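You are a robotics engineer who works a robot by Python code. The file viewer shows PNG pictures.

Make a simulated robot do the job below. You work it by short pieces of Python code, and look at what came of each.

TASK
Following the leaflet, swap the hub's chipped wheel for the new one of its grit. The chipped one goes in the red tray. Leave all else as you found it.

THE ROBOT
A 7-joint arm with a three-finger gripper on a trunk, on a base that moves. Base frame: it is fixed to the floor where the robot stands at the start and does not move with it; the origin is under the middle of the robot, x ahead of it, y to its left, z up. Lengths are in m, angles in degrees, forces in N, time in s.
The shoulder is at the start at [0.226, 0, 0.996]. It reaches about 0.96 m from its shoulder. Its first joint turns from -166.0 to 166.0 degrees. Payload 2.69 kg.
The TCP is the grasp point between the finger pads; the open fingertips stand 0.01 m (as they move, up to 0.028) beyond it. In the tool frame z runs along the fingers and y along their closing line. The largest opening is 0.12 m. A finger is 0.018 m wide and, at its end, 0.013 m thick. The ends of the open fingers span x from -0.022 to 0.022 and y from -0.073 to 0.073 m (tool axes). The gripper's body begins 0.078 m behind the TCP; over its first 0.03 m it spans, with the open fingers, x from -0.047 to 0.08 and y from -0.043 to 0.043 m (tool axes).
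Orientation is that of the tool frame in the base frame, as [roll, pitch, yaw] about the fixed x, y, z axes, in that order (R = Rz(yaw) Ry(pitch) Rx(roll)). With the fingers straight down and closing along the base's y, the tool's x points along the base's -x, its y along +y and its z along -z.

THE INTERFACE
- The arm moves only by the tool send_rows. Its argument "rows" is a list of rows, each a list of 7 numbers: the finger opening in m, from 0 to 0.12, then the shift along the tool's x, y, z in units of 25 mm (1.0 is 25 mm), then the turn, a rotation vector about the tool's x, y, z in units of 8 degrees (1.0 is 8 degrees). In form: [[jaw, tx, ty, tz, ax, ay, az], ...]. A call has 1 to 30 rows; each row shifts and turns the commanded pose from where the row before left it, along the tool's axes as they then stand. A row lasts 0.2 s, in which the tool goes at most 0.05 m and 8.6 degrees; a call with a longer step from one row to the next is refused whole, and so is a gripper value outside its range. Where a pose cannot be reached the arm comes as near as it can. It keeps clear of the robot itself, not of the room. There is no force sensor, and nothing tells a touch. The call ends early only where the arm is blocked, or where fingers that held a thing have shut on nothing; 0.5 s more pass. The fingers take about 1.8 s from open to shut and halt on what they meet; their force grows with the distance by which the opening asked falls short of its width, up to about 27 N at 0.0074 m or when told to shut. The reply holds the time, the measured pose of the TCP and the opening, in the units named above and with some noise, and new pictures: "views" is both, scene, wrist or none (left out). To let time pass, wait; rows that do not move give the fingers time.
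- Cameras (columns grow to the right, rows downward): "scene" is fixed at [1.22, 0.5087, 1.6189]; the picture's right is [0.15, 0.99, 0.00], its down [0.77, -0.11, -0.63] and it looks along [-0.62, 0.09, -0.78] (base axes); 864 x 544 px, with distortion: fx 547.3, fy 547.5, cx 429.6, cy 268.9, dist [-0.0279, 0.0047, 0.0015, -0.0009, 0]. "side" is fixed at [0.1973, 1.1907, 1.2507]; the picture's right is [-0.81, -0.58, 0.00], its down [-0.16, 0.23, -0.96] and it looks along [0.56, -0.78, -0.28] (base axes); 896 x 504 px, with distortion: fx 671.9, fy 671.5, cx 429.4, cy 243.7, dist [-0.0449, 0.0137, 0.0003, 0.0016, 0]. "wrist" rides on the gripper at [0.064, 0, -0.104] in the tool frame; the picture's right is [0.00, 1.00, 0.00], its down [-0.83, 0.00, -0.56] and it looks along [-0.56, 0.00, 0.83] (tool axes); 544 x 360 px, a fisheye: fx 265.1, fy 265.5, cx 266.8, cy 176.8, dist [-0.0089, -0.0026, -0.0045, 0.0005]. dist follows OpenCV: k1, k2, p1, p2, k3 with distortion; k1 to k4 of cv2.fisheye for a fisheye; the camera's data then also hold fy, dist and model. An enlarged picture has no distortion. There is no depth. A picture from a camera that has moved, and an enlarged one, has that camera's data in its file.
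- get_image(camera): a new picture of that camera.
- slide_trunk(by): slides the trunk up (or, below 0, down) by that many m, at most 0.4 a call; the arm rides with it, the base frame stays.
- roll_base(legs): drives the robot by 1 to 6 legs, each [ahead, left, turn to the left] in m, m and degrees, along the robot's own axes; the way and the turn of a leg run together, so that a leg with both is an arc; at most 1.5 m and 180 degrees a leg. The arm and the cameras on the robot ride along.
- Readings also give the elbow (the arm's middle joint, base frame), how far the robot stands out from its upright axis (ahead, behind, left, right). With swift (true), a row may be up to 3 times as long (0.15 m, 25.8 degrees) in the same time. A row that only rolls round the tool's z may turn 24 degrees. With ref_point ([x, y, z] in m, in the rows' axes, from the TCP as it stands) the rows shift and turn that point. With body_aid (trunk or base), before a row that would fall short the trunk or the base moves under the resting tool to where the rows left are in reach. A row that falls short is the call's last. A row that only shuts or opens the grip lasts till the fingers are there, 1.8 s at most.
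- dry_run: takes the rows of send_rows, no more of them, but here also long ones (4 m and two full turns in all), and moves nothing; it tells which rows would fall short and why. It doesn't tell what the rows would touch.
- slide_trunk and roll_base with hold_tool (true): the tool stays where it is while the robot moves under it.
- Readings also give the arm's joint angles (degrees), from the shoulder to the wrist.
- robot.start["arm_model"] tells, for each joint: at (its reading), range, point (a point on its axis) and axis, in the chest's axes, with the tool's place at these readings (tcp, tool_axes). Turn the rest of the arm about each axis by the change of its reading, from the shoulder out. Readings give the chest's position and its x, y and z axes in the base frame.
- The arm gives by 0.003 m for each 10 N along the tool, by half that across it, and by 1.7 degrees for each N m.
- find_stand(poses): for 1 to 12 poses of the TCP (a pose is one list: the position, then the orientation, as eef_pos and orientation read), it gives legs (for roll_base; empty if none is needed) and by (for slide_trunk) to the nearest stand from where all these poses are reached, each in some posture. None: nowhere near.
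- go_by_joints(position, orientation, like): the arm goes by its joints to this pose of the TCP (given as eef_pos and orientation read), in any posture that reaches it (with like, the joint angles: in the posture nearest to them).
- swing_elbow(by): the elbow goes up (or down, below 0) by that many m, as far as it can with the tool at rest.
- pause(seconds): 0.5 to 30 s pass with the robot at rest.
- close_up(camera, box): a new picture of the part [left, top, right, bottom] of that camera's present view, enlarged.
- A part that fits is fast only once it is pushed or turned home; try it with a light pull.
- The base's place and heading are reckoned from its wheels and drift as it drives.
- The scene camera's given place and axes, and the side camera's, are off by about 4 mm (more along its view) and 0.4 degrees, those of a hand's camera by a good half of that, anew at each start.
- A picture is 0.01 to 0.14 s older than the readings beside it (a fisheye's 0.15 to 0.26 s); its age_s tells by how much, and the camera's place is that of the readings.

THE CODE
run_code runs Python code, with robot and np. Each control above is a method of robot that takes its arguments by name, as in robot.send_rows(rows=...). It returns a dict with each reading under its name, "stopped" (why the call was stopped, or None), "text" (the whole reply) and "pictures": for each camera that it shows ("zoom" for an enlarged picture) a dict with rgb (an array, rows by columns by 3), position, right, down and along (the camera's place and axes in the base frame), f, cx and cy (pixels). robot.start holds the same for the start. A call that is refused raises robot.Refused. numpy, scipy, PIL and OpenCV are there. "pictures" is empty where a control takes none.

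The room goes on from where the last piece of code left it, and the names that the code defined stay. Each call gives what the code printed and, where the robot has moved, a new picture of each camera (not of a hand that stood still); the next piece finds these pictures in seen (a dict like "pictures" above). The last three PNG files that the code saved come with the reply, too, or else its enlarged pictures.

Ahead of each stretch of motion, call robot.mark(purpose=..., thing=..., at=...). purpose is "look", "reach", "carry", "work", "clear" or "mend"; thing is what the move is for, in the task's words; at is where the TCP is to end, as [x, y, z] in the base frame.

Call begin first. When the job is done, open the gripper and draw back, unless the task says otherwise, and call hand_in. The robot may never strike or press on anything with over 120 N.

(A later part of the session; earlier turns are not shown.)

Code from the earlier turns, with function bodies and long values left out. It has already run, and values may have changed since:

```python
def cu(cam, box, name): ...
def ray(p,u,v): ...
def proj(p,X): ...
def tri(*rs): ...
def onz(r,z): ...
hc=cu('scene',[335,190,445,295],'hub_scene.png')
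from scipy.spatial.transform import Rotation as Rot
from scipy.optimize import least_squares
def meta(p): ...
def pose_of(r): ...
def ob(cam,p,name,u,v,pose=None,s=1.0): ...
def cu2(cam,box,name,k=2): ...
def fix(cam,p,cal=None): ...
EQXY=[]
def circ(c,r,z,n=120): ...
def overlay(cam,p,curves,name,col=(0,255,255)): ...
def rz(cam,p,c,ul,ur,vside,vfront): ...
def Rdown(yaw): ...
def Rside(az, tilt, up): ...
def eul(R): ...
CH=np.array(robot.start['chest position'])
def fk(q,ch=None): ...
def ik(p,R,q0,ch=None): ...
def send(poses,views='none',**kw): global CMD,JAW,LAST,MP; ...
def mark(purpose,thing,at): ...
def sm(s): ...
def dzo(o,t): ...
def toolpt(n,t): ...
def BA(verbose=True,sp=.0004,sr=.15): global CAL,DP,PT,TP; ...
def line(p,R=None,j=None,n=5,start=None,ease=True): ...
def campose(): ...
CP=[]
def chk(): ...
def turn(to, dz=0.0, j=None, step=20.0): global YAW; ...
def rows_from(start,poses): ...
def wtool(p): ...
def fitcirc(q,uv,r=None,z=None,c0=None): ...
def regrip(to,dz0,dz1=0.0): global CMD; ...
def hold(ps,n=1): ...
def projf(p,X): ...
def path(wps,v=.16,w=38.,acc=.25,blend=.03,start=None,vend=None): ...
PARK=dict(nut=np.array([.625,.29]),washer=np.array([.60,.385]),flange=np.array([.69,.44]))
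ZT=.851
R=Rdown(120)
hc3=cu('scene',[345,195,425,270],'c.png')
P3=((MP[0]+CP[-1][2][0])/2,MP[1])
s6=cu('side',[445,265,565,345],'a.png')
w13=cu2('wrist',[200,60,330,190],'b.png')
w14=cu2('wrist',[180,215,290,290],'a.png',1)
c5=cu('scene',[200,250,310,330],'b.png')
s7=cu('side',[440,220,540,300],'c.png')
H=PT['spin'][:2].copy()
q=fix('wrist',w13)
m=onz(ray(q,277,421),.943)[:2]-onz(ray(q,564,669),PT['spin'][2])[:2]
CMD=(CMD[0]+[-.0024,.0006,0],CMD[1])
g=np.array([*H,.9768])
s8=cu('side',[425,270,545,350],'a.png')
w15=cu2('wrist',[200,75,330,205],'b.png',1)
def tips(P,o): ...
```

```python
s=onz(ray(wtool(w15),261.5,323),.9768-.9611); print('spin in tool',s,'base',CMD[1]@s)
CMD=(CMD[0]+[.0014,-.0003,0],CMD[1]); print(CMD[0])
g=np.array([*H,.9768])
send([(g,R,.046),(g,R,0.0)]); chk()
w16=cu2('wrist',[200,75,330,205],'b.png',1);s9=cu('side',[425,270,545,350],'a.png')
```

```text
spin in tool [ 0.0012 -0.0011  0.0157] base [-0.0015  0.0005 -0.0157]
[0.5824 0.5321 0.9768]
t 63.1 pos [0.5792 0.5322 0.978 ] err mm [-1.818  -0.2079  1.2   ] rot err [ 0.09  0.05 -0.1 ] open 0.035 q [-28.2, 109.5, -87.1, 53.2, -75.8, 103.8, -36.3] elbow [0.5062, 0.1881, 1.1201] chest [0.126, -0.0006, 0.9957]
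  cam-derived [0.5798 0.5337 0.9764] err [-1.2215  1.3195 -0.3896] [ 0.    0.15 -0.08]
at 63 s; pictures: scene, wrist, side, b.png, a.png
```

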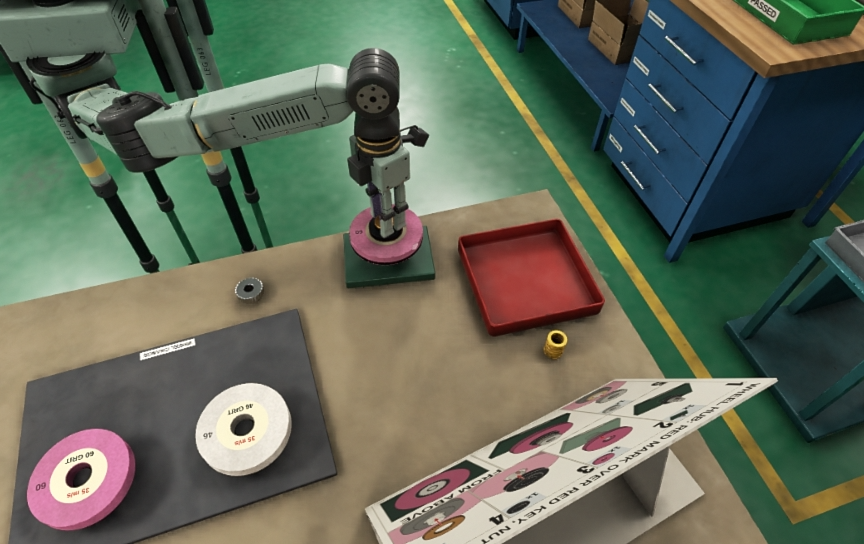

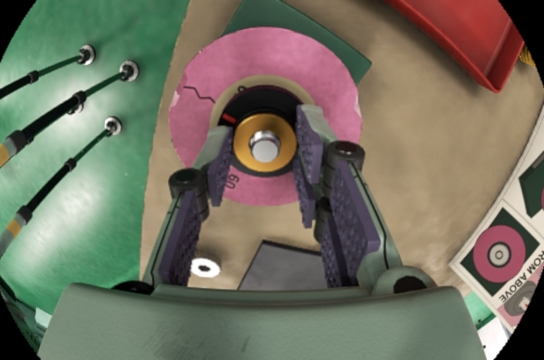

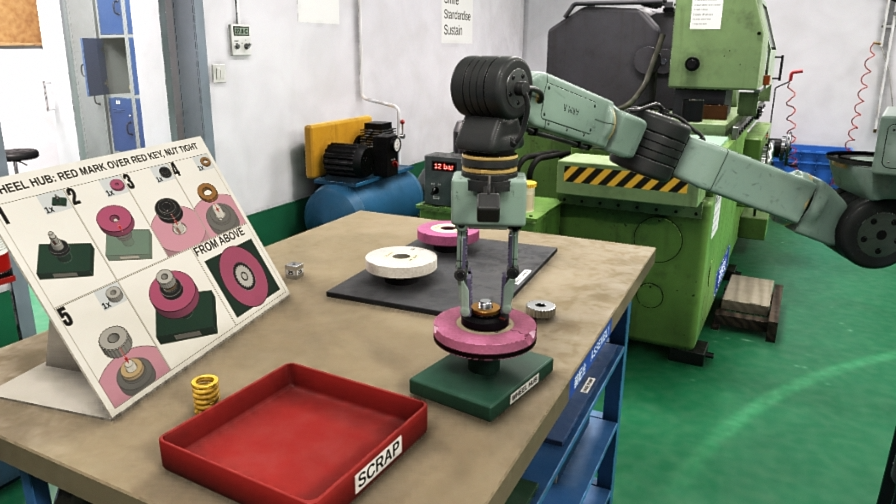

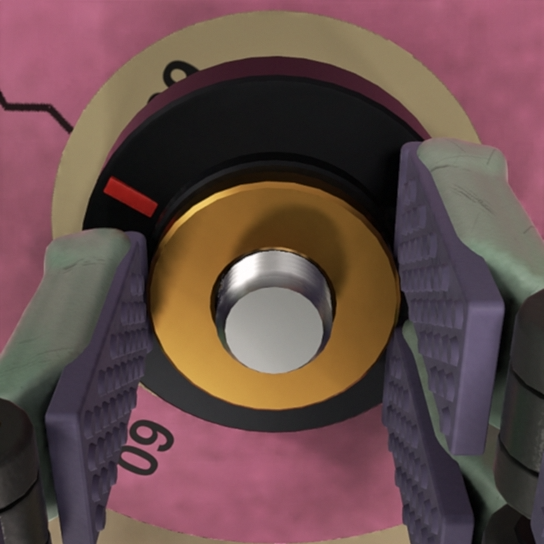

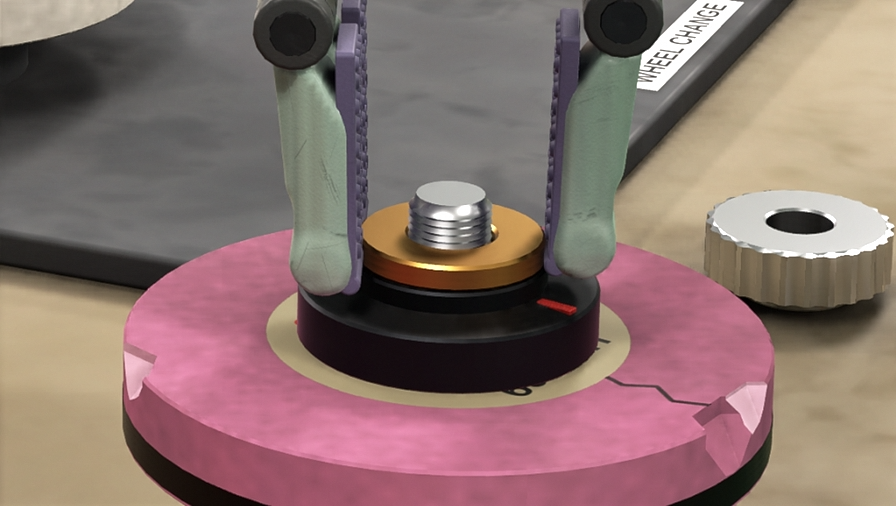

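```python
e=np.array([*PARK['washer'],ZT+.0288])
mark('carry','washer',e)
ps=path([([*H,1.025],R,0,.025),([*PARK['washer'],.995],R,0,.05),(e,R,0)],acc=.1,vend=.12)
send(hold(ps)); chk()
a=cu2('wrist',[200,75,330,205],'b.png',1); hs4=cu('side',[425,270,545,350],'a.png'); hc4=cu('scene',[345,195,425,270],'c.png')
```

```text
t 67.2 pos [0.5992 0.3835 0.8801] err mm [-0.8 -1.5  0.3] rot err [ 0.09  0.05 -0.1 ] open 0.035 q [1.7, 103.2, -85.1, 92.5, -76.5, 94.2, -28.1] elbow [0.5759, 0.0228, 1.0796] chest [0.126, -0.0006, 0.9957]
  cam-derived [0.5992 0.3845 0.8792] err [-0.7703 -0.5283 -0.6337] [ 0.04  0.18 -0.11]
at 67 s; pictures: scene, wrist, side, b.png, a.png, c.png
```

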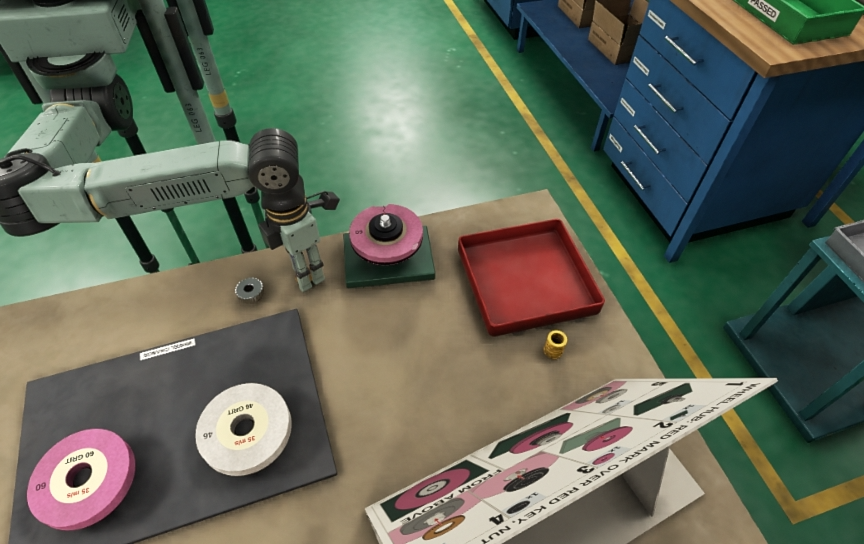

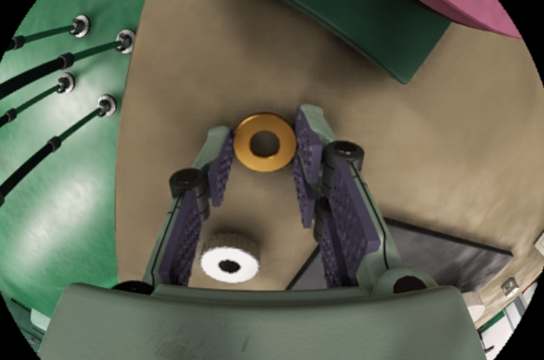

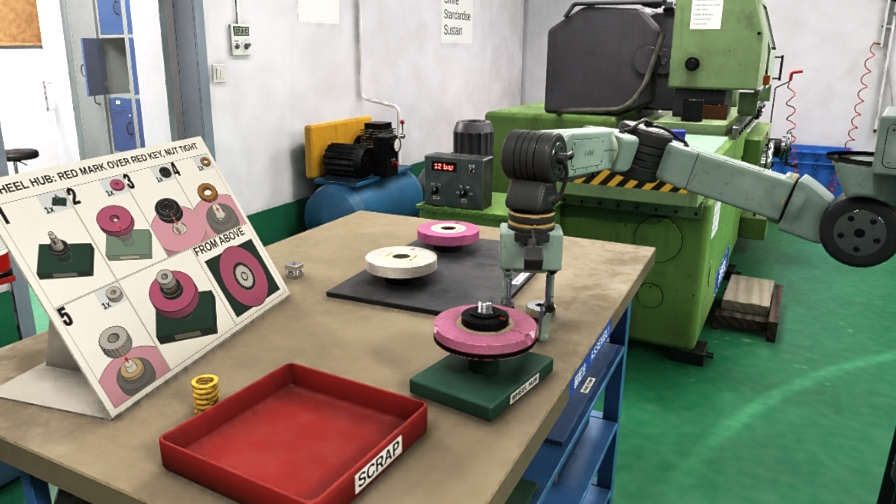

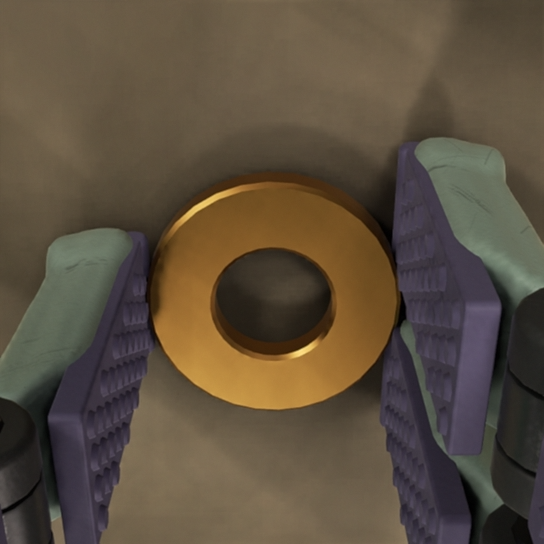

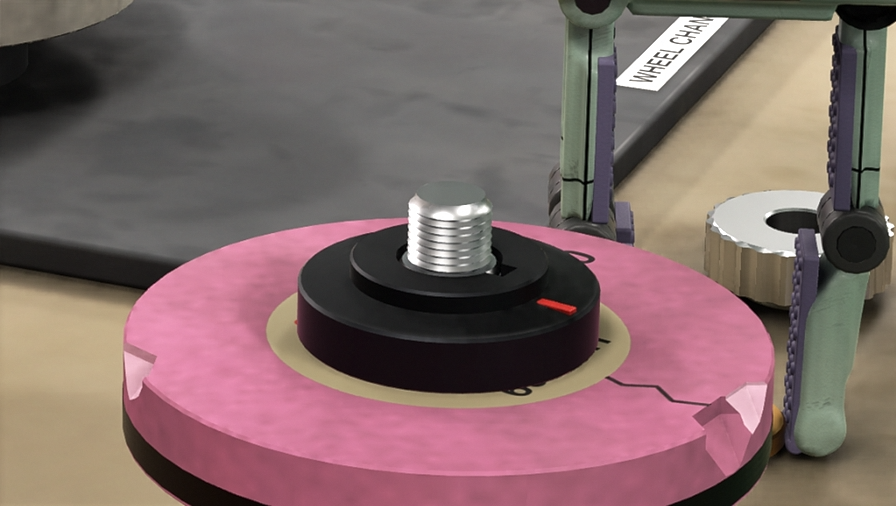

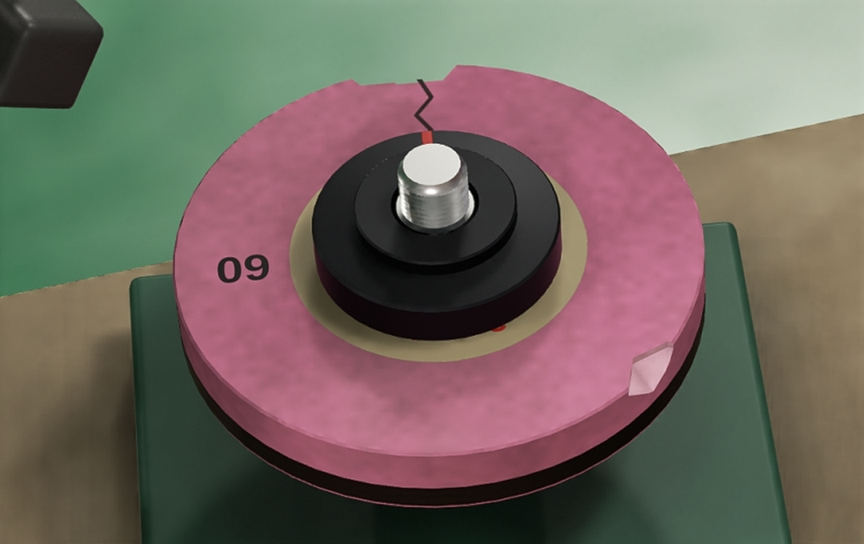

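```python
WREF=a
mark('clear','washer',[*PARK['washer'],.95])
send([(CMD[0].copy(),R,.046)])
g=np.array([H[0]+.001,H[1],.960])
mark('reach','flange',g)
send(hold(path([([*PARK['washer'],1.0],R,.072,.06),([*g[:2],1.015],R,.072,.035),(g,R,.072)],vend=.12),2)); chk()
w17=cu2('wrist',[180,65,350,235],'b.png',2); s10=cu('side',[425,270,545,350],'a.png')
```

```text
t 68.4 pos [0.5992 0.3835 0.8802] err mm [-0.8 -1.5  0.4] rot err [ 0.09  0.05 -0.1 ] open 0.0459 q [1.7, 103.2, -85.1, 92.5, -76.5, 94.2, -28.1] elbow [0.5759, 0.0228, 1.0796] chest [0.126, -0.0006, 0.9957]
t 71.9 pos [0.5814 0.5327 0.9584] err mm [-0.618   0.2921 -1.6   ] rot err [ 0.09  0.05 -0.1 ] open 0.0722 q [-27.2, 108.4, -87.8, 55.5, -75.8, 102.0, -35.4] elbow [0.5132, 0.1838, 1.1101] chest [0.126, -0.0006, 0.9957]
  cam-derived [0.5814 0.5317 0.9585] err [-0.641  -0.743  -1.5094] [-0.06  0.13 -0.15]
at 72 s; pictures: scene, wrist, side, b.png, a.png
```

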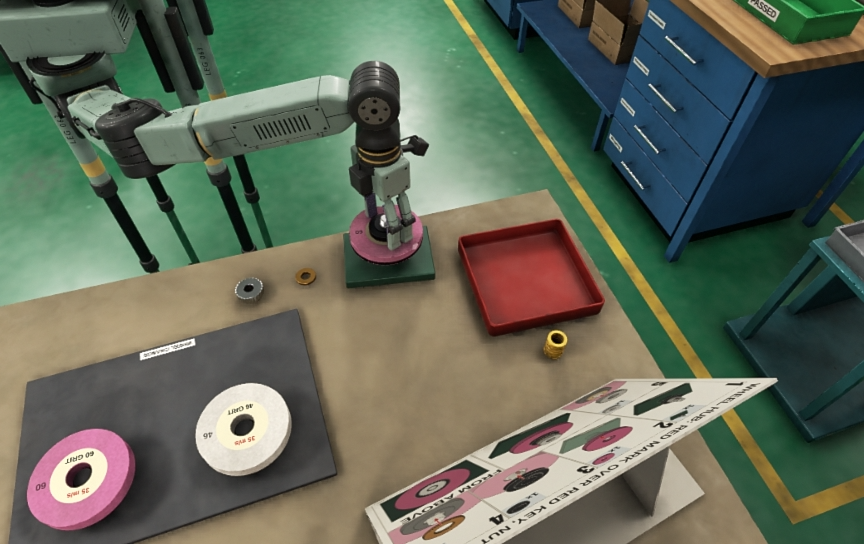

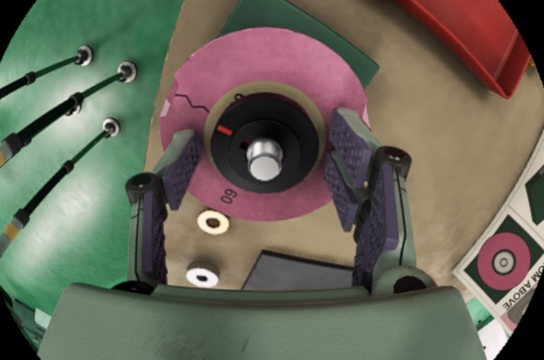

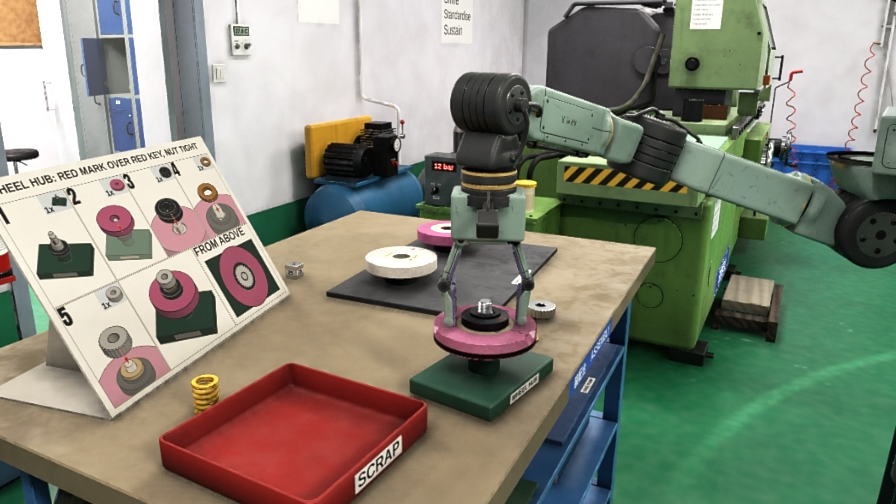

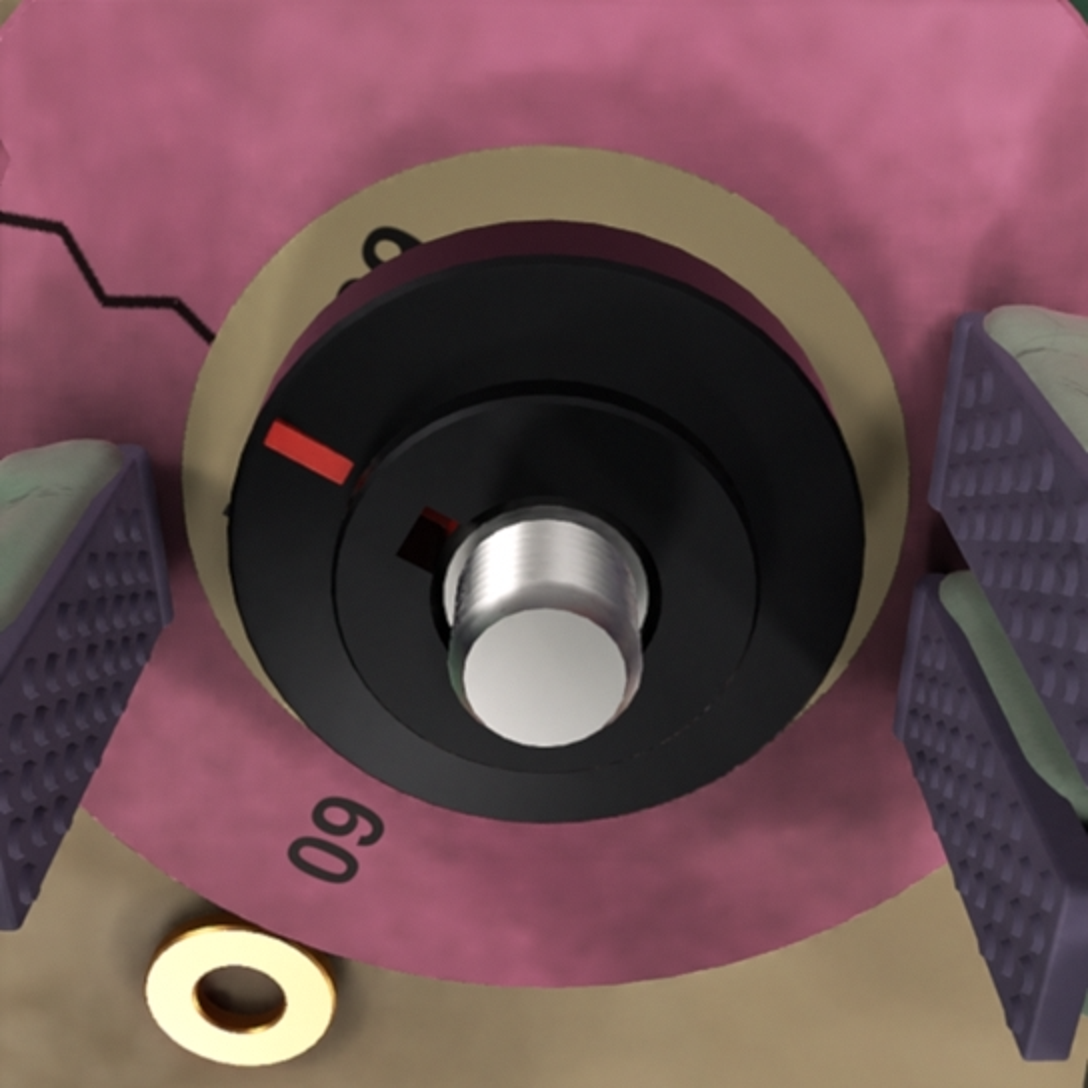

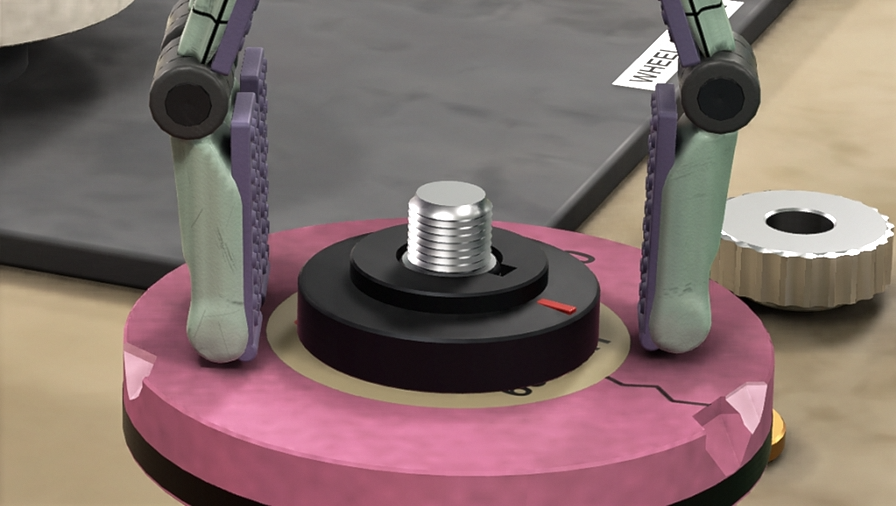

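```python
g=g+[0,0,.001]
send(hold([(g,R,.072),(g,R,0.0)],1)); chk()
FREF=cu2('wrist',[180,65,350,235],'a.png',2); FREFs=cu('side',[425,270,545,350],'x.png'); FREFP=(CMD,MP,CP[-1][2])
assert .054<LAST['opening']<.060
mark('carry','flange',[*PARK['flange'],ZT+.0275])
send(path([([*g[:2],1.002],R,0)],acc=.07,vend=.3)); chk()
hs5=cu('side',[425,260,545,350],'b.png'); w18=cu2('wrist',[180,65,350,235],'c.png',1)
```

```text
t 73.2 pos [0.5807 0.5331 0.9595] err mm [-1.318   0.6921 -1.5   ] rot err [ 0.09  0.05 -0.1 ] open 0.0567 q [-27.2, 108.5, -87.8, 55.2, -75.7, 102.2, -35.6] elbow [0.5132, 0.1838, 1.1101] chest [0.126, -0.0006, 0.9957]
  cam-derived [0.5813 0.5325 0.9609] err [-0.675   0.0802 -0.116 ] [ 0.01  0.19 -0.17]
t 74.8 pos [0.5834 0.5319 1.0031] err mm [ 1.382  -0.5079  1.1   ] rot err [ 0.12  0.19 -0.1 ] open 0.0567 q [-30.0, 111.6, -87.1, 48.7, -75.1, 106.1, -38.5] elbow [0.498, 0.1979, 1.1311] chest [0.1261, -0.0005, 0.9957]
  cam-derived [0.5833 0.5316 1.0023] err [ 1.2325 -0.8422  0.3452] [ 0.01  0.25 -0.04]
at 75 s; pictures: scene, wrist, side, x.png, b.png, c.png
```

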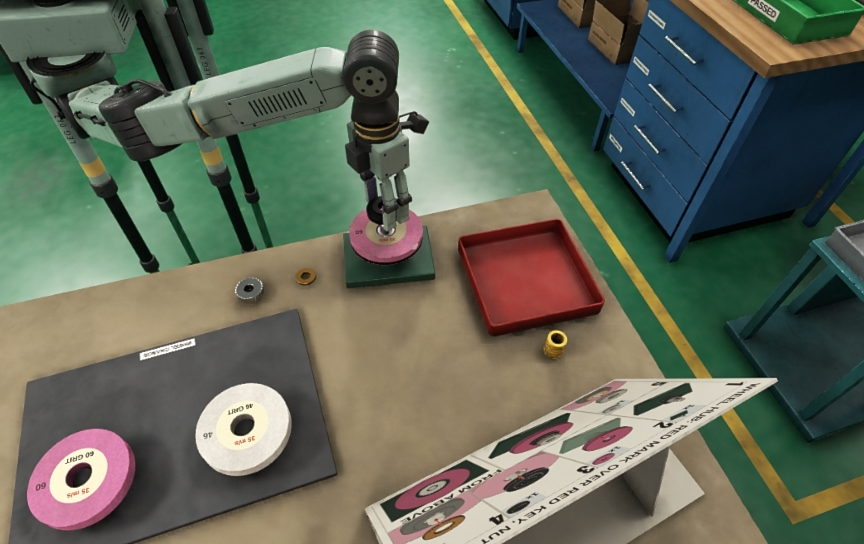

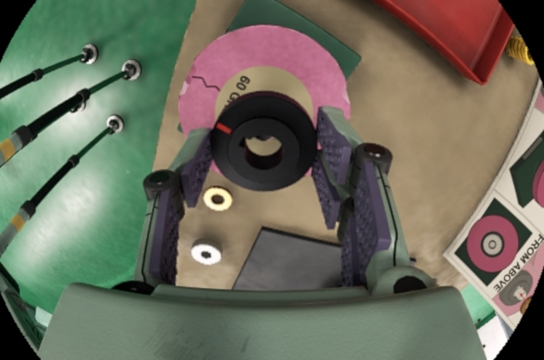

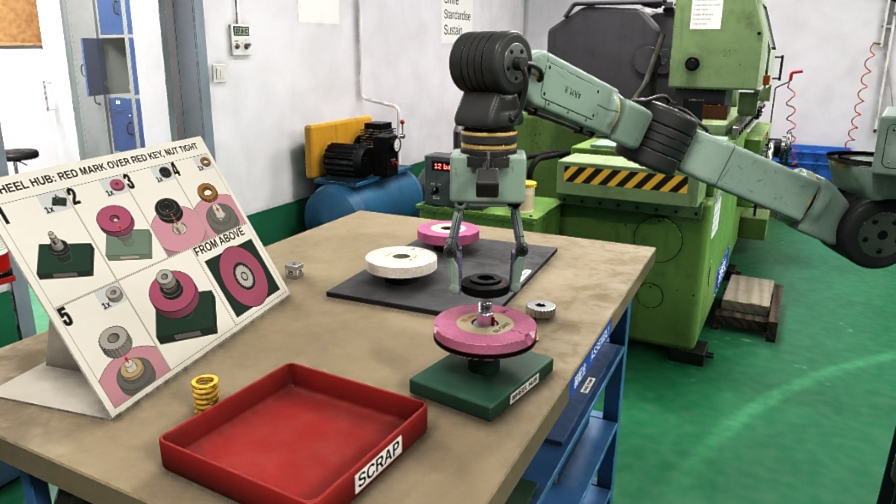

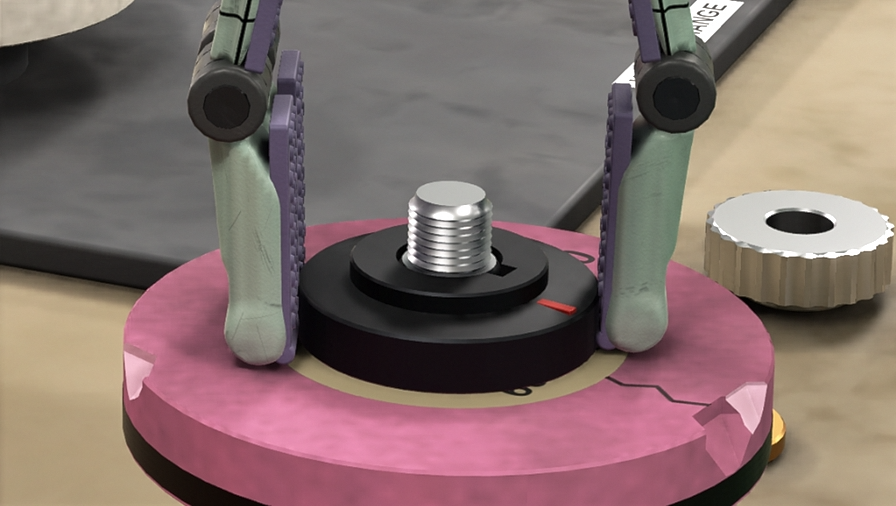

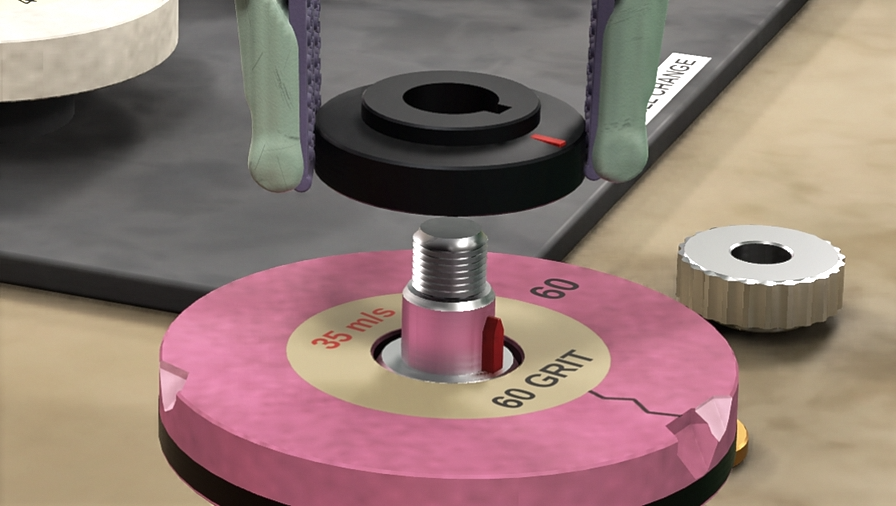

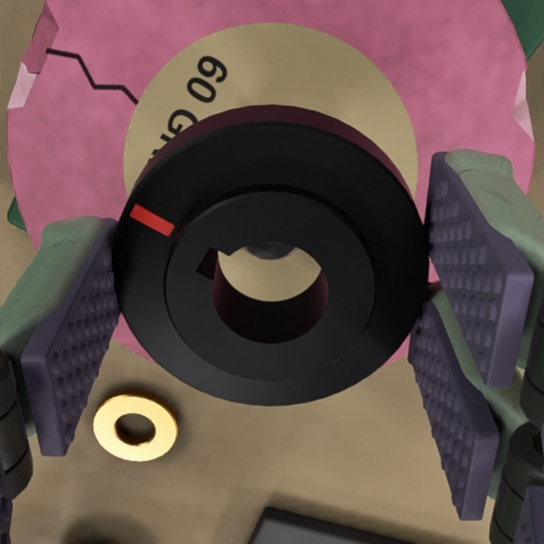

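```python
PARK['flange']=np.array([.695,.44])
e=np.array([*PARK['flange'],ZT+.028])
ps=path([([*PARK['flange'],1.0],R,0,.055),(e,R,0)],vend=.12)
print(robot.dry_run(rows=rows_from(CMD,ps))['text'])
mark('carry','flange',e)
send(hold(ps)); chk()
hs6=cu('side',[405,270,565,400],'a.png'); hc6=cu('scene',[335,190,445,295],'b.png'); w19=cu2('wrist',[180,65,350,235],'c.png',1)
```

```text
every row is in reach
t 78.0 pos [0.6948 0.44   0.8785] err mm [-0.2  0.  -0.5] rot err [ 0.09  0.05 -0.1 ] open 0.0567 q [-11.5, 102.0, -89.7, 62.2, -79.4, 95.8, -45.7] elbow [0.5629, 0.1038, 1.0711] chest [0.1261, -0.0006, 0.9957]
  cam-derived [0.6945 0.4399 0.8777] err [-0.4756 -0.1044 -1.2642] [-0.01  0.13 -0.09]
at 78 s; pictures: scene, wrist, side, a.png, b.png, c.png
```

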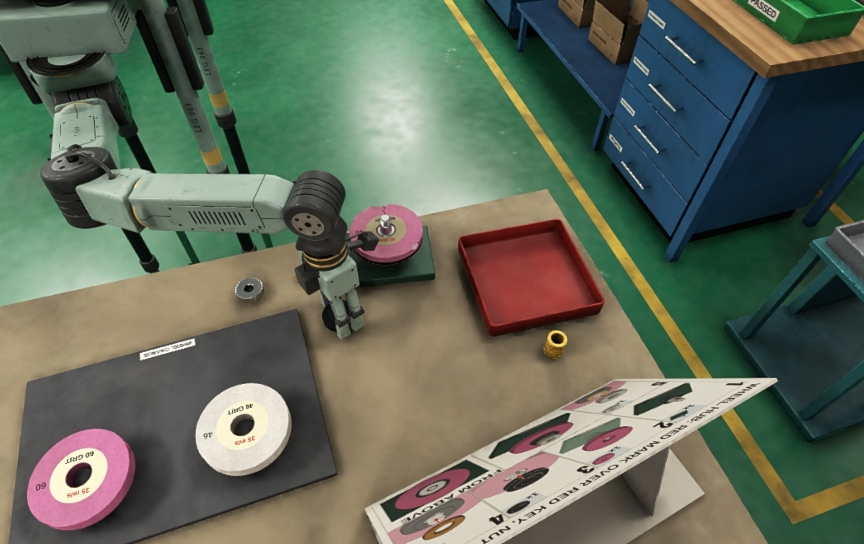

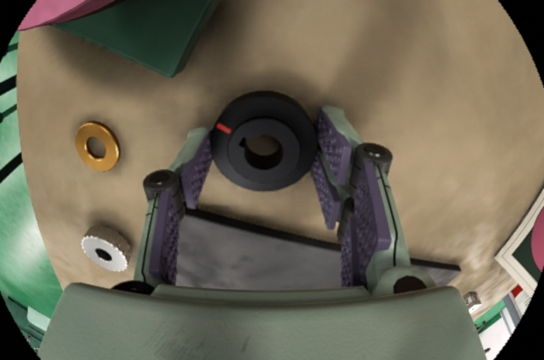

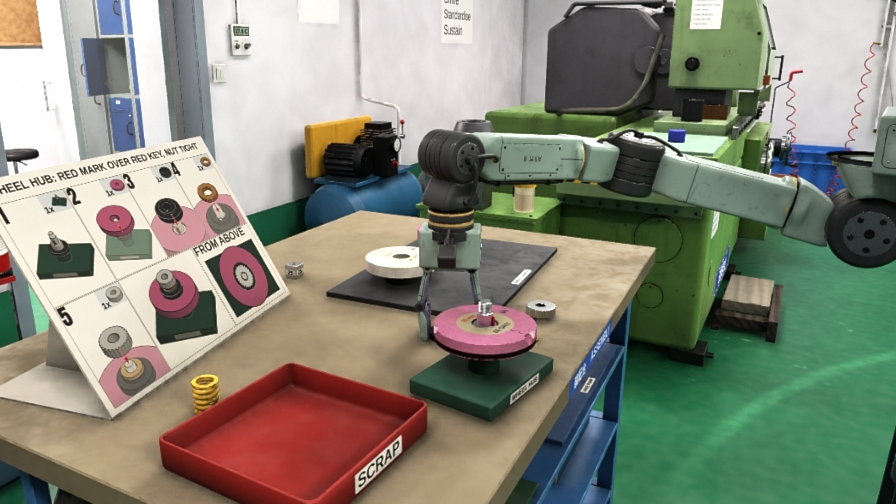

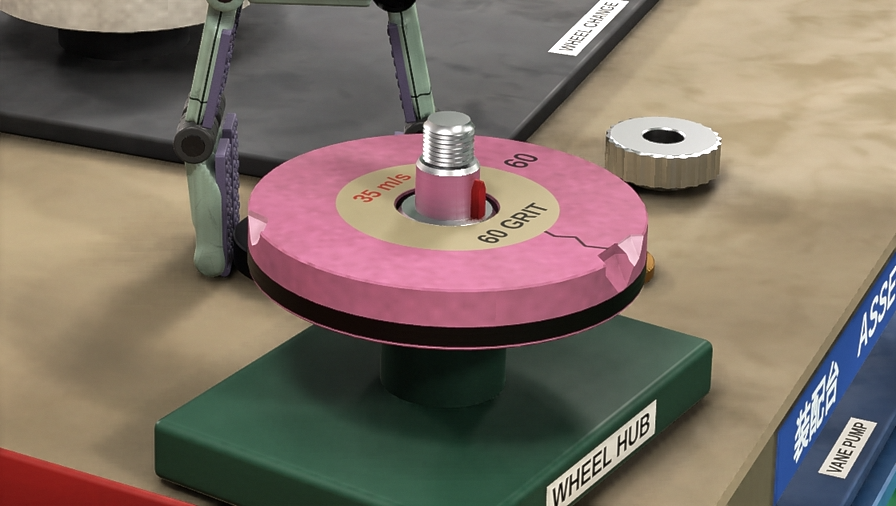

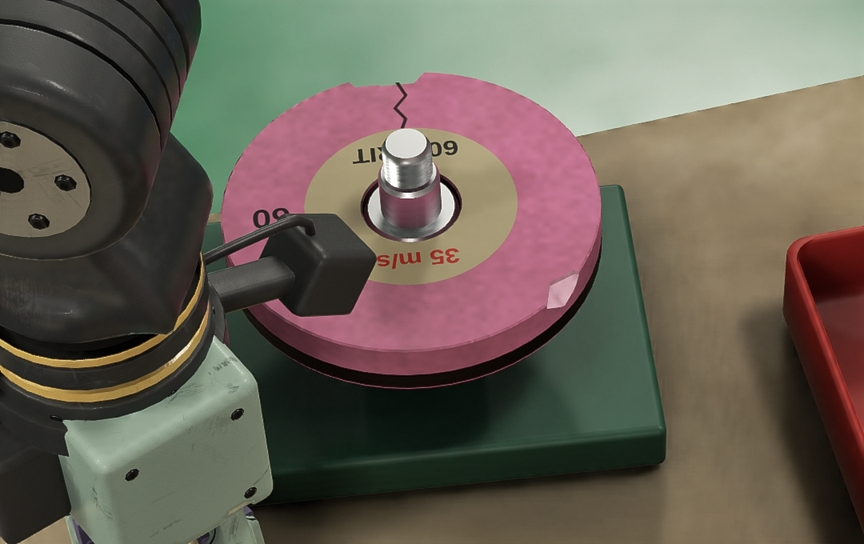

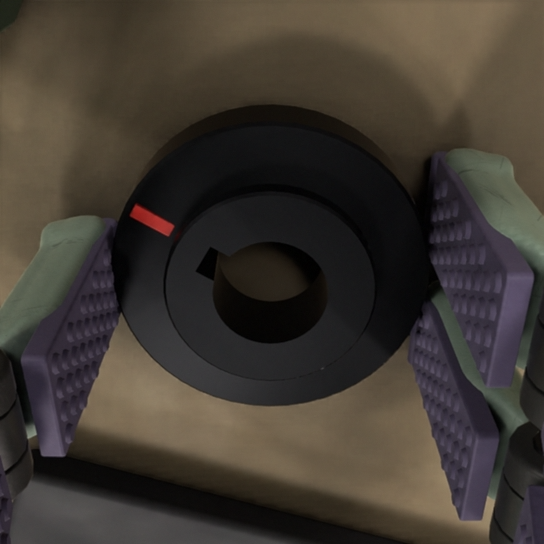

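```python
SH=CH+np.array([.1,0,0])
def ik_e(p,R,q0,ez,ch=None):
    def f(q):
        a,B,pts=fk(q,ch); return np.concatenate([(a-p)*1000,np.degrees(Rot.from_matrix(R.T@B).as_rotvec())*5,[(pts[3,2]-ez)*300]])
    s=least_squares(f,q0); q=(s.x+180)%360-180; return q,np.abs(s.fun).max()
def wheelpose(c,az,tilt,up,d=.0625):
    R=Rside(az,tilt,up); return np.array(c)-R[:,2]*d,R
TC=np.array([.66,.768])
keys={'hub%d'%a:([*H,.922],a,0) for a in (20,35,50,65,80)}
keys.update({'tray%d'%a:([*TC,.892],a,28) for a in (30,50,70)})
keys.update({'new%d'%a:([*PT['pink'][:2],.897],a,6) for a in (-10,5,20,35)})
for k,(c,az,t) in keys.items():
    p,R_=wheelpose(c,az,t,1)
    for ez in (.98,1.06,1.14):
        q,e=ik_e(p,R_,np.array([0,100,-90,110,-150,70,0.]),ez)
        print(k,ez,q.round(0),round(e,1),'elbow',fk(q)[2][3].round(2),'wrist',fk(q)[2][5].round(2))
```

```text
hub20 0.98 [ -23.   88. -100.  115.  179.  118.   10.] 0.0 elbow [0.54 0.17 0.98] wrist [0.3  0.43 0.92]
hub20 1.06 [ -26.  102. -110.  115. -165.  117.   26.] 0.0 elbow [0.53 0.19 1.06] wrist [0.3  0.43 0.92]
hub20 1.14 [ -34.  117. -122.  115. -148.  110.   42.] 0.0 elbow [0.48 0.21 1.14] wrist [0.3  0.43 0.92]
hub35 0.98 [ -10.   89. -102.  127.  174.  102.    9.] 0.0 elbow [0.57 0.09 0.98] wrist [0.34 0.36 0.92]
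hub35 1.06 [ -14.  102. -109.  127. -176.  102.   23.] 0.0 elbow [0.56 0.11 1.06] wrist [0.34 0.36 0.92]
hub35 1.14 [ -20.  116. -119.  127. -165.  100.   39.] 0.0 elbow [0.53 0.14 1.14] wrist [0.34 0.36 0.92]
hub50 0.98 [   4.   89. -103.  133.  169.   79.    8.] 0.0 elbow [0.59 0.01 0.98] wrist [0.39 0.3  0.92]
hub50 1.06 [   0.  102. -109.  133.  173.   82.   22.] 0.0 elbow [0.58 0.03 1.06] wrist [0.39 0.3  0.92]
hub50 1.14 [  -6.  116. -118.  133.  177.   83.   38.] 0.0 elbow [0.55 0.07 1.14] wrist [0.39 0.3  0.92]
hub65 0.98 [  17.   89. -102.  132.  164.   52.   11.] 0.0 elbow [ 0.58 -0.07  0.98] wrist [0.46 0.26 0.92]
hub65 1.06 [  13.  102. -109.  132.  160.   56.   27.] 0.0 elbow [ 0.58 -0.05  1.06] wrist [0.46 0.26 0.92]
hub65 1.14 [   7.  116. -118.  132.  158.   61.   44.] 0.0 elbow [ 0.56 -0.01  1.14] wrist [0.46 0.26 0.92]
hub80 0.98 [  24.   89. -101.  125.  152.   23.   22.] 0.0 elbow [ 0.57 -0.12  0.98] wrist [0.53 0.24 0.92]
hub80 1.06 [  20.  102. -109.  125.  137.   32.   47.] 0.0 elbow [ 0.57 -0.09  1.06] wrist [0.53 0.24 0.92]
hub80 1.14 [  14.  116. -119.  125.  131.   43.   64.] 0.0 elbow [ 0.55 -0.05  1.14] wrist [0.53 0.24 0.92]
tray30 0.98 [ -45.   86.  -76.   55. -160.   76.  -19.] 0.0 elbow [0.45 0.28 0.98] wrist [0.43 0.64 1.03]
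tray30 1.06 [ -46.  102. -106.   55. -133.   68.   -5.] 0.0 elbow [0.45 0.28 1.06] wrist [0.43 0.64 1.03]
tray30 1.14 [ -61.  119. -156.   55.  -95.   48.    6.] 0.0 elbow [0.37 0.3  1.14] wrist [0.43 0.64 1.03]
tray50 0.98 [ -30.   86.  -79.   71. -148.   61.  -30.] 0.0 elbow [0.52 0.21 0.98] wrist [0.49 0.57 1.03]
tray50 1.06 [ -30.  101. -100.   71. -135.   52.  -16.] 0.0 elbow [0.52 0.21 1.06] wrist [0.49 0.57 1.03]
tray50 1.14 [ -37.  117. -127.   71. -121.   38.   -1.] 0.0 elbow [0.47 0.22 1.14] wrist [0.49 0.57 1.03]
tray70 0.98 [ -22.   86.  -79.   71. -126.   43.  -57.] 0.0 elbow [0.55 0.16 0.98] wrist [0.57 0.52 1.03]
tray70 1.06 [ -21.  101. -100.   71. -116.   30.  -44.] 0.0 elbow [0.54 0.16 1.06] wrist [0.57 0.52 1.03]
tray70 1.14 [ -29.  117. -127.   71. -108.   14.  -27.] 0.0 elbow [0.5  0.18 1.14] wrist [0.57 0.52 1.03]
new-10 0.98 [  37.   88.  -99.  116. -180.   88.    8.] 0.0 elbow [ 0.53 -0.19  0.98] wrist [0.63 0.15 0.93]
new-10 1.06 [  34.  102. -109.  116. -171.   87.   22.] 0.0 elbow [ 0.54 -0.17  1.06] wrist [0.63 0.15 0.93]
new-10 1.14 [  27.  116. -121.  116. -163.   84.   37.] 0.0 elbow [ 0.53 -0.12  1.14] wrist [0.63 0.15 0.93]
new5 0.98 [  50.   88. -100.  121.  177.   66.    6.] 0.0 elbow [ 0.48 -0.25  0.98] wrist [0.63 0.07 0.93]
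new5 1.06 [  46.  102. -108.  121.  179.   67.   21.] 0.0 elbow [ 0.49 -0.23  1.06] wrist [0.63 0.07 0.93]
new5 1.14 [  40.  116. -119.  121. -179.   67.   38.] 0.0 elbow [ 0.5  -0.19  1.14] wrist [0.63 0.07 0.93]
new20 0.98 [  59.   88. -100.  119.  174.   40.    5.] 0.0 elbow [ 0.44 -0.29  0.98] wrist [ 0.65 -0.    0.93]
new20 1.06 [  56.  102. -108.  119.  166.   42.   26.] 0.0 elbow [ 0.45 -0.28  1.06] wrist [ 0.65 -0.    0.93]
new20 1.14 [  49.  116. -120.  119.  160.   47.   47.] 0.0 elbow [ 0.46 -0.23  1.14] wrist [ 0.65 -0.    0.93]
new35 0.98 [ 64.  88. -99. 111. 168.  12.   9.] 0.0 elbow [ 0.42 -0.31  0.98] wrist [ 0.68 -0.07  0.93]
new35 1.06 [  60.  102. -109.  111.  134.   20.   54.] 0.0 elbow [ 0.43 -0.29  1.06] wrist [ 0.68 -0.07  0.93]
new35 1.14 [  53.  117. -123.  111.  124.   33.   77.] 0.0 elbow [ 0.45 -0.25  1.14] wrist [ 0.68 -0.07  0.93]
at 78 s; pictures: none, as the robot has not moved
```

```python
qs=fix('side',hs6); qc=fix('scene',hc6)
print('base corners',tri(ray(qs,157,425),ray(qc,664,430)),tri(ray(qs,710,343),ray(fix('scene',hc),192,226)))
print('wheel',rz('side',hs6,H,248,648,212,291),rz('side',hs6,H,248,646,262,350),'bore',rz('side',hs5,H,371,525,353,383),'seat',rz('side',hs5,H,381,516,358,383))
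AZ=40; ZW=.922
pg,RW=wheelpose([*H,ZW],AZ,0,-1,.0625+.05)
q0=np.array(LAST['joint angles'])
for lift in ([.66,.44,1.04],[.62,.44,1.04]):
  qa,e=ik(np.array(lift),R,q0)
  for dz in (0,.03):
    qb,e2=ik_e(pg+[0,0,dz],RW,np.array([0,100,-100,130,0,-90,20.]),1.09)
    print(qa.round(0),qb.round(0),e,e2)
    for s in np.linspace(0,1,9):
        a,B,pts=fk(qa+(qb-qa)*s); print('  ',a.round(3),B[:,2].round(2),'wrist',pts[5].round(2),'cam',(a+B@[.07,0,-.104]).round(2))
```

```text
base corners (array([0.6381, 0.6083, 0.8711]), [np.float64(0.0002158313723962918), np.float64(0.00021583137239631036)]) (array([0.5238, 0.4569, 0.8713]), [np.float64(5.324584000216883e-05), np.float64(5.3245840002047875e-05)])
wheel (np.float64(0.1243), np.float64(0.9318)) (np.float64(0.1244), np.float64(0.9131)) bore (np.float64(0.0331), np.float64(0.9325)) seat (np.float64(0.029), np.float64(0.9316))
[-17. 114. -84.  52. -74. 109. -47.] [ -12.  107. -112.  137.    4. -104.   28.] 0.002692260747709004 1.3360423878339134e-09
   [0.66 0.44 1.04] [ 0.  0. -1.] wrist [0.66 0.44 1.28] cam [0.62 0.5  1.14]
   [0.605 0.549 1.011] [-0.05  0.35 -0.93] wrist [0.62 0.47 1.23] cam [0.58 0.57 1.13]
   [0.527 0.63  1.005] [-0.19  0.64 -0.75] wrist [0.57 0.48 1.18] cam [0.52 0.61 1.13]
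   [0.456 0.676 1.016] [-0.3   0.83 -0.48] wrist [0.53 0.48 1.13] cam [0.48 0.62 1.13]
   [0.414 0.692 1.029] [-0.29  0.94 -0.19] wrist [0.48 0.47 1.07] cam [0.47 0.61 1.11]
   [0.409 0.68  1.029] [-0.11  0.99  0.02] wrist [0.44 0.45 1.02] cam [0.47 0.58 1.08]
   [0.433 0.641 1.005] [0.17 0.98 0.1 ] wrist [0.39 0.41 0.98] cam [0.48 0.52 1.02]
   [0.468 0.568 0.962] [0.49 0.87 0.07] wrist [0.35 0.36 0.95] cam [0.48 0.44 0.96]
   [0.495 0.46  0.922] [ 0.77  0.64 -0.  ] wrist [0.31 0.31 0.92] cam [0.46 0.34 0.92]
[-17. 114. -84.  52. -74. 109. -47.] [  -9.  107. -105.  138.    6. -103.   23.] 0.002692260747709004 1.0186296250935811e-10
   [0.66 0.44 1.04] [ 0.  0. -1.] wrist [0.66 0.44 1.28] cam [0.62 0.5  1.14]
   [0.604 0.548 1.016] [-0.06  0.36 -0.93] wrist [0.62 0.46 1.23] cam [0.58 0.57 1.14]
   [0.525 0.628 1.017] [-0.21  0.65 -0.73] wrist [0.57 0.48 1.19] cam [0.52 0.61 1.14]
   [0.453 0.673 1.036] [-0.32  0.84 -0.45] wrist [0.53 0.48 1.14] cam [0.48 0.62 1.14]
   [0.413 0.686 1.057] [-0.3   0.94 -0.15] wrist [0.48 0.46 1.09] cam [0.47 0.61 1.14]
   [0.409 0.674 1.063] [-0.12  0.99  0.07] wrist [0.44 0.44 1.05] cam [0.47 0.57 1.11]
   [0.434 0.635 1.042] [0.18 0.97 0.14] wrist [0.39 0.41 1.01] cam [0.48 0.52 1.06]
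   [0.469 0.565 0.997] [0.5  0.86 0.09] wrist [0.35 0.36 0.98] cam [0.48 0.44 1.  ]
   [0.495 0.46  0.952] [ 0.77  0.64 -0.  ] wrist [0.31 0.31 0.95] cam [0.46 0.34 0.95]
[-14. 115. -82.  62. -71. 108. -39.] [ -12.  107. -112.  137.    4. -104.   28.] 0.0008855445337019319 1.3360423878339134e-09
   [0.62 0.44 1.04] [ 0.  0. -1.] wrist [0.62 0.44 1.28] cam [0.59 0.5  1.14]
   [0.556 0.54  1.008] [-0.11  0.34 -0.93] wrist [0.58 0.46 1.23] cam [0.53 0.56 1.13]
   [0.478 0.613 1.001] [-0.27  0.61 -0.75] wrist [0.54 0.47 1.18] cam [0.49 0.6  1.12]
   [0.413 0.656 1.012] [-0.37  0.8  -0.48] wrist [0.5  0.47 1.12] cam [0.45 0.61 1.12]
   [0.381 0.673 1.026] [-0.34  0.92 -0.2 ] wrist [0.46 0.46 1.07] cam [0.45 0.6  1.1 ]
   [0.387 0.666 1.026] [-0.15  0.99  0.01] wrist [0.42 0.43 1.02] cam [0.46 0.57 1.07]
   [0.42  0.632 1.002] [0.15 0.98 0.09] wrist [0.38 0.4  0.98] cam [0.47 0.52 1.02]
   [0.462 0.563 0.961] [0.49 0.87 0.06] wrist [0.35 0.36 0.95] cam [0.47 0.44 0.96]
   [0.495 0.46  0.922] [ 0.77  0.64 -0.  ] wrist [0.31 0.31 0.92] cam [0.46 0.34 0.92]
[-14. 115. -82.  62. -71. 108. -39.] [  -9.  107. -105.  138.    6. -103.   23.] 0.0008855445337019319 1.0186296250935811e-10
   [0.62 0.44 1.04] [ 0.  0. -1.] wrist [0.62 0.44 1.28] cam [0.59 0.5  1.14]
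   [0.555 0.539 1.013] [-0.11  0.35 -0.93] wrist [0.58 0.46 1.23] cam [0.53 0.56 1.13]
   [0.476 0.611 1.013] [-0.28  0.62 -0.73] wrist [0.54 0.46 1.19] cam [0.48 0.59 1.14]
   [0.411 0.652 1.032] [-0.39  0.81 -0.45] wrist [0.5  0.46 1.14] cam [0.45 0.6  1.14]
   [0.38  0.667 1.054] [-0.35  0.92 -0.15] wrist [0.46 0.45 1.09] cam [0.45 0.59 1.13]
   [0.387 0.66  1.06 ] [-0.15  0.99  0.06] wrist [0.42 0.43 1.05] cam [0.45 0.56 1.1 ]
   [0.421 0.626 1.039] [0.15 0.98 0.13] wrist [0.38 0.4  1.01] cam [0.47 0.51 1.05]
   [0.463 0.56  0.996] [0.49 0.87 0.09] wrist [0.35 0.36 0.98] cam [0.47 0.44 1.  ]
   [0.495 0.46  0.952] [ 0.77  0.64 -0.  ] wrist [0.31 0.31 0.95] cam [0.46 0.34 0.95]
at 78 s; pictures: none, as the robot has not moved
```

```python
def hand_pts(o=.05):
    P=[]
    for x in (-.022,.022):
        for y in (-o/2-.021,o/2+.021):
            for z in (.028,-.02,-.05): P.append([x,y,z])
    for x in (-.047,0,.085):
        for y in (-.043,.043):
            for z in (-.078,-.135): P.append([x,y*(1 if x==0 else .45),z])
    for x in (-.027,.027):
        for y in (-.043,.043):
            for z in (-.078,-.135): P.append([x,y,z])
    return np.array(P)
def hubclear(a,B,o=.05):
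    X=a+hand_pts(o)@B.T; r=np.linalg.norm(X[:,:2]-H,axis=1)
    d1=np.hypot(np.maximum(r-.0625,0),np.maximum(X[:,2]-.932,0)); d2=np.hypot(np.maximum(r-.01,0),np.maximum(X[:,2]-.961,0))
    return min(d1.min(),d2.min())
pg,RW=wheelpose([*H,ZW+.015],AZ,0,-1,.0625+.055)
qb,e2=ik_e(pg,RW,np.array([0,100,-100,130,0,-90,20.]),1.09); print(qb)
for lift in ([.62,.40,1.04],[.60,.36,1.02],[.62,.30,1.02],[.55,.35,1.02],[.52,.42,1.03],[.50,.35,1.0]):
  for tl in (0,25):
    Rl=Rot.from_rotvec(np.radians(tl)*np.array([np.sin(1.2),-np.cos(1.2),0])).as_matrix()@R
    qa,e=ik(np.array(lift),Rl,q0)
    T=[fk(qa+(qb-qa)*s) for s in np.linspace(0,1,30)]; A=np.array([t[0] for t in T]); d=A[-1]-A[0]
    u=np.clip((A-A[0])@d/(d@d),0,1); dev=np.linalg.norm(A-A[0]-u[:,None]*d,axis=1).max()
    print(lift,tl,qa.round(0),'dev',dev.round(3),'len',np.linalg.norm(np.diff(A,axis=0),axis=1).sum().round(2),'clear',round(min(hubclear(t[0],t[1]) for t in T),3),'minz',A[:,2].min().round(3))
```

```text
[ -10.3971  106.9536 -108.6912  138.1526    4.8553 -104.6654   25.84  ]
[0.62, 0.4, 1.04] 0 [ -6. 115. -79.  71. -69. 107. -37.] dev 0.247 len 0.62 clear 0.007 minz 0.937
[0.62, 0.4, 1.04] 25 [ 10. 107. -67.  95. -79.  88. -29.] dev 0.244 len 0.6 clear 0.011 minz 0.937
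[0.6, 0.36, 1.02] 0 [  3. 114. -76.  84. -67. 105. -32.] dev 0.23 len 0.62 clear 0.01 minz 0.937
[0.6, 0.36, 1.02] 25 [ 16. 103. -64. 105. -80.  88. -26.] dev 0.237 len 0.62 clear 0.015 minz 0.937
[0.62, 0.3, 1.02] 0 [ 12. 112. -73.  90. -67. 106. -36.] dev 0.21 len 0.63 clear 0.008 minz 0.937
[0.62, 0.3, 1.02] 25 [ 24. 100. -60. 109. -79.  91. -31.] dev 0.222 len 0.63 clear 0.013 minz 0.937
[0.55, 0.35, 1.02] 0 [  5. 114. -73.  94. -64. 104. -25.] dev 0.237 len 0.61 clear 0.014 minz 0.937
[0.55, 0.35, 1.02] 25 [ 17. 103. -61. 114. -79.  90. -18.] dev 0.256 len 0.64 clear 0.018 minz 0.937
[0.52, 0.42, 1.03] 0 [ -7. 117. -77.  85. -64. 104. -22.] dev 0.266 len 0.6 clear 0.015 minz 0.937
[0.52, 0.42, 1.03] 25 [  6. 108. -65. 107. -80.  88. -13.] dev 0.277 len 0.62 clear 0.018 minz 0.937
[0.5, 0.35, 1.0] 0 [  6. 114. -72. 103. -62. 101. -16.] dev 0.249 len 0.62 clear 0.017 minz 0.937
[0.5, 0.35, 1.0] 25 [ 16. 102. -60. 122. -80.  89.  -9.] dev 0.277 len 0.66 clear 0.021 minz 0.937
at 78 s; pictures: none, as the robot has not moved
```

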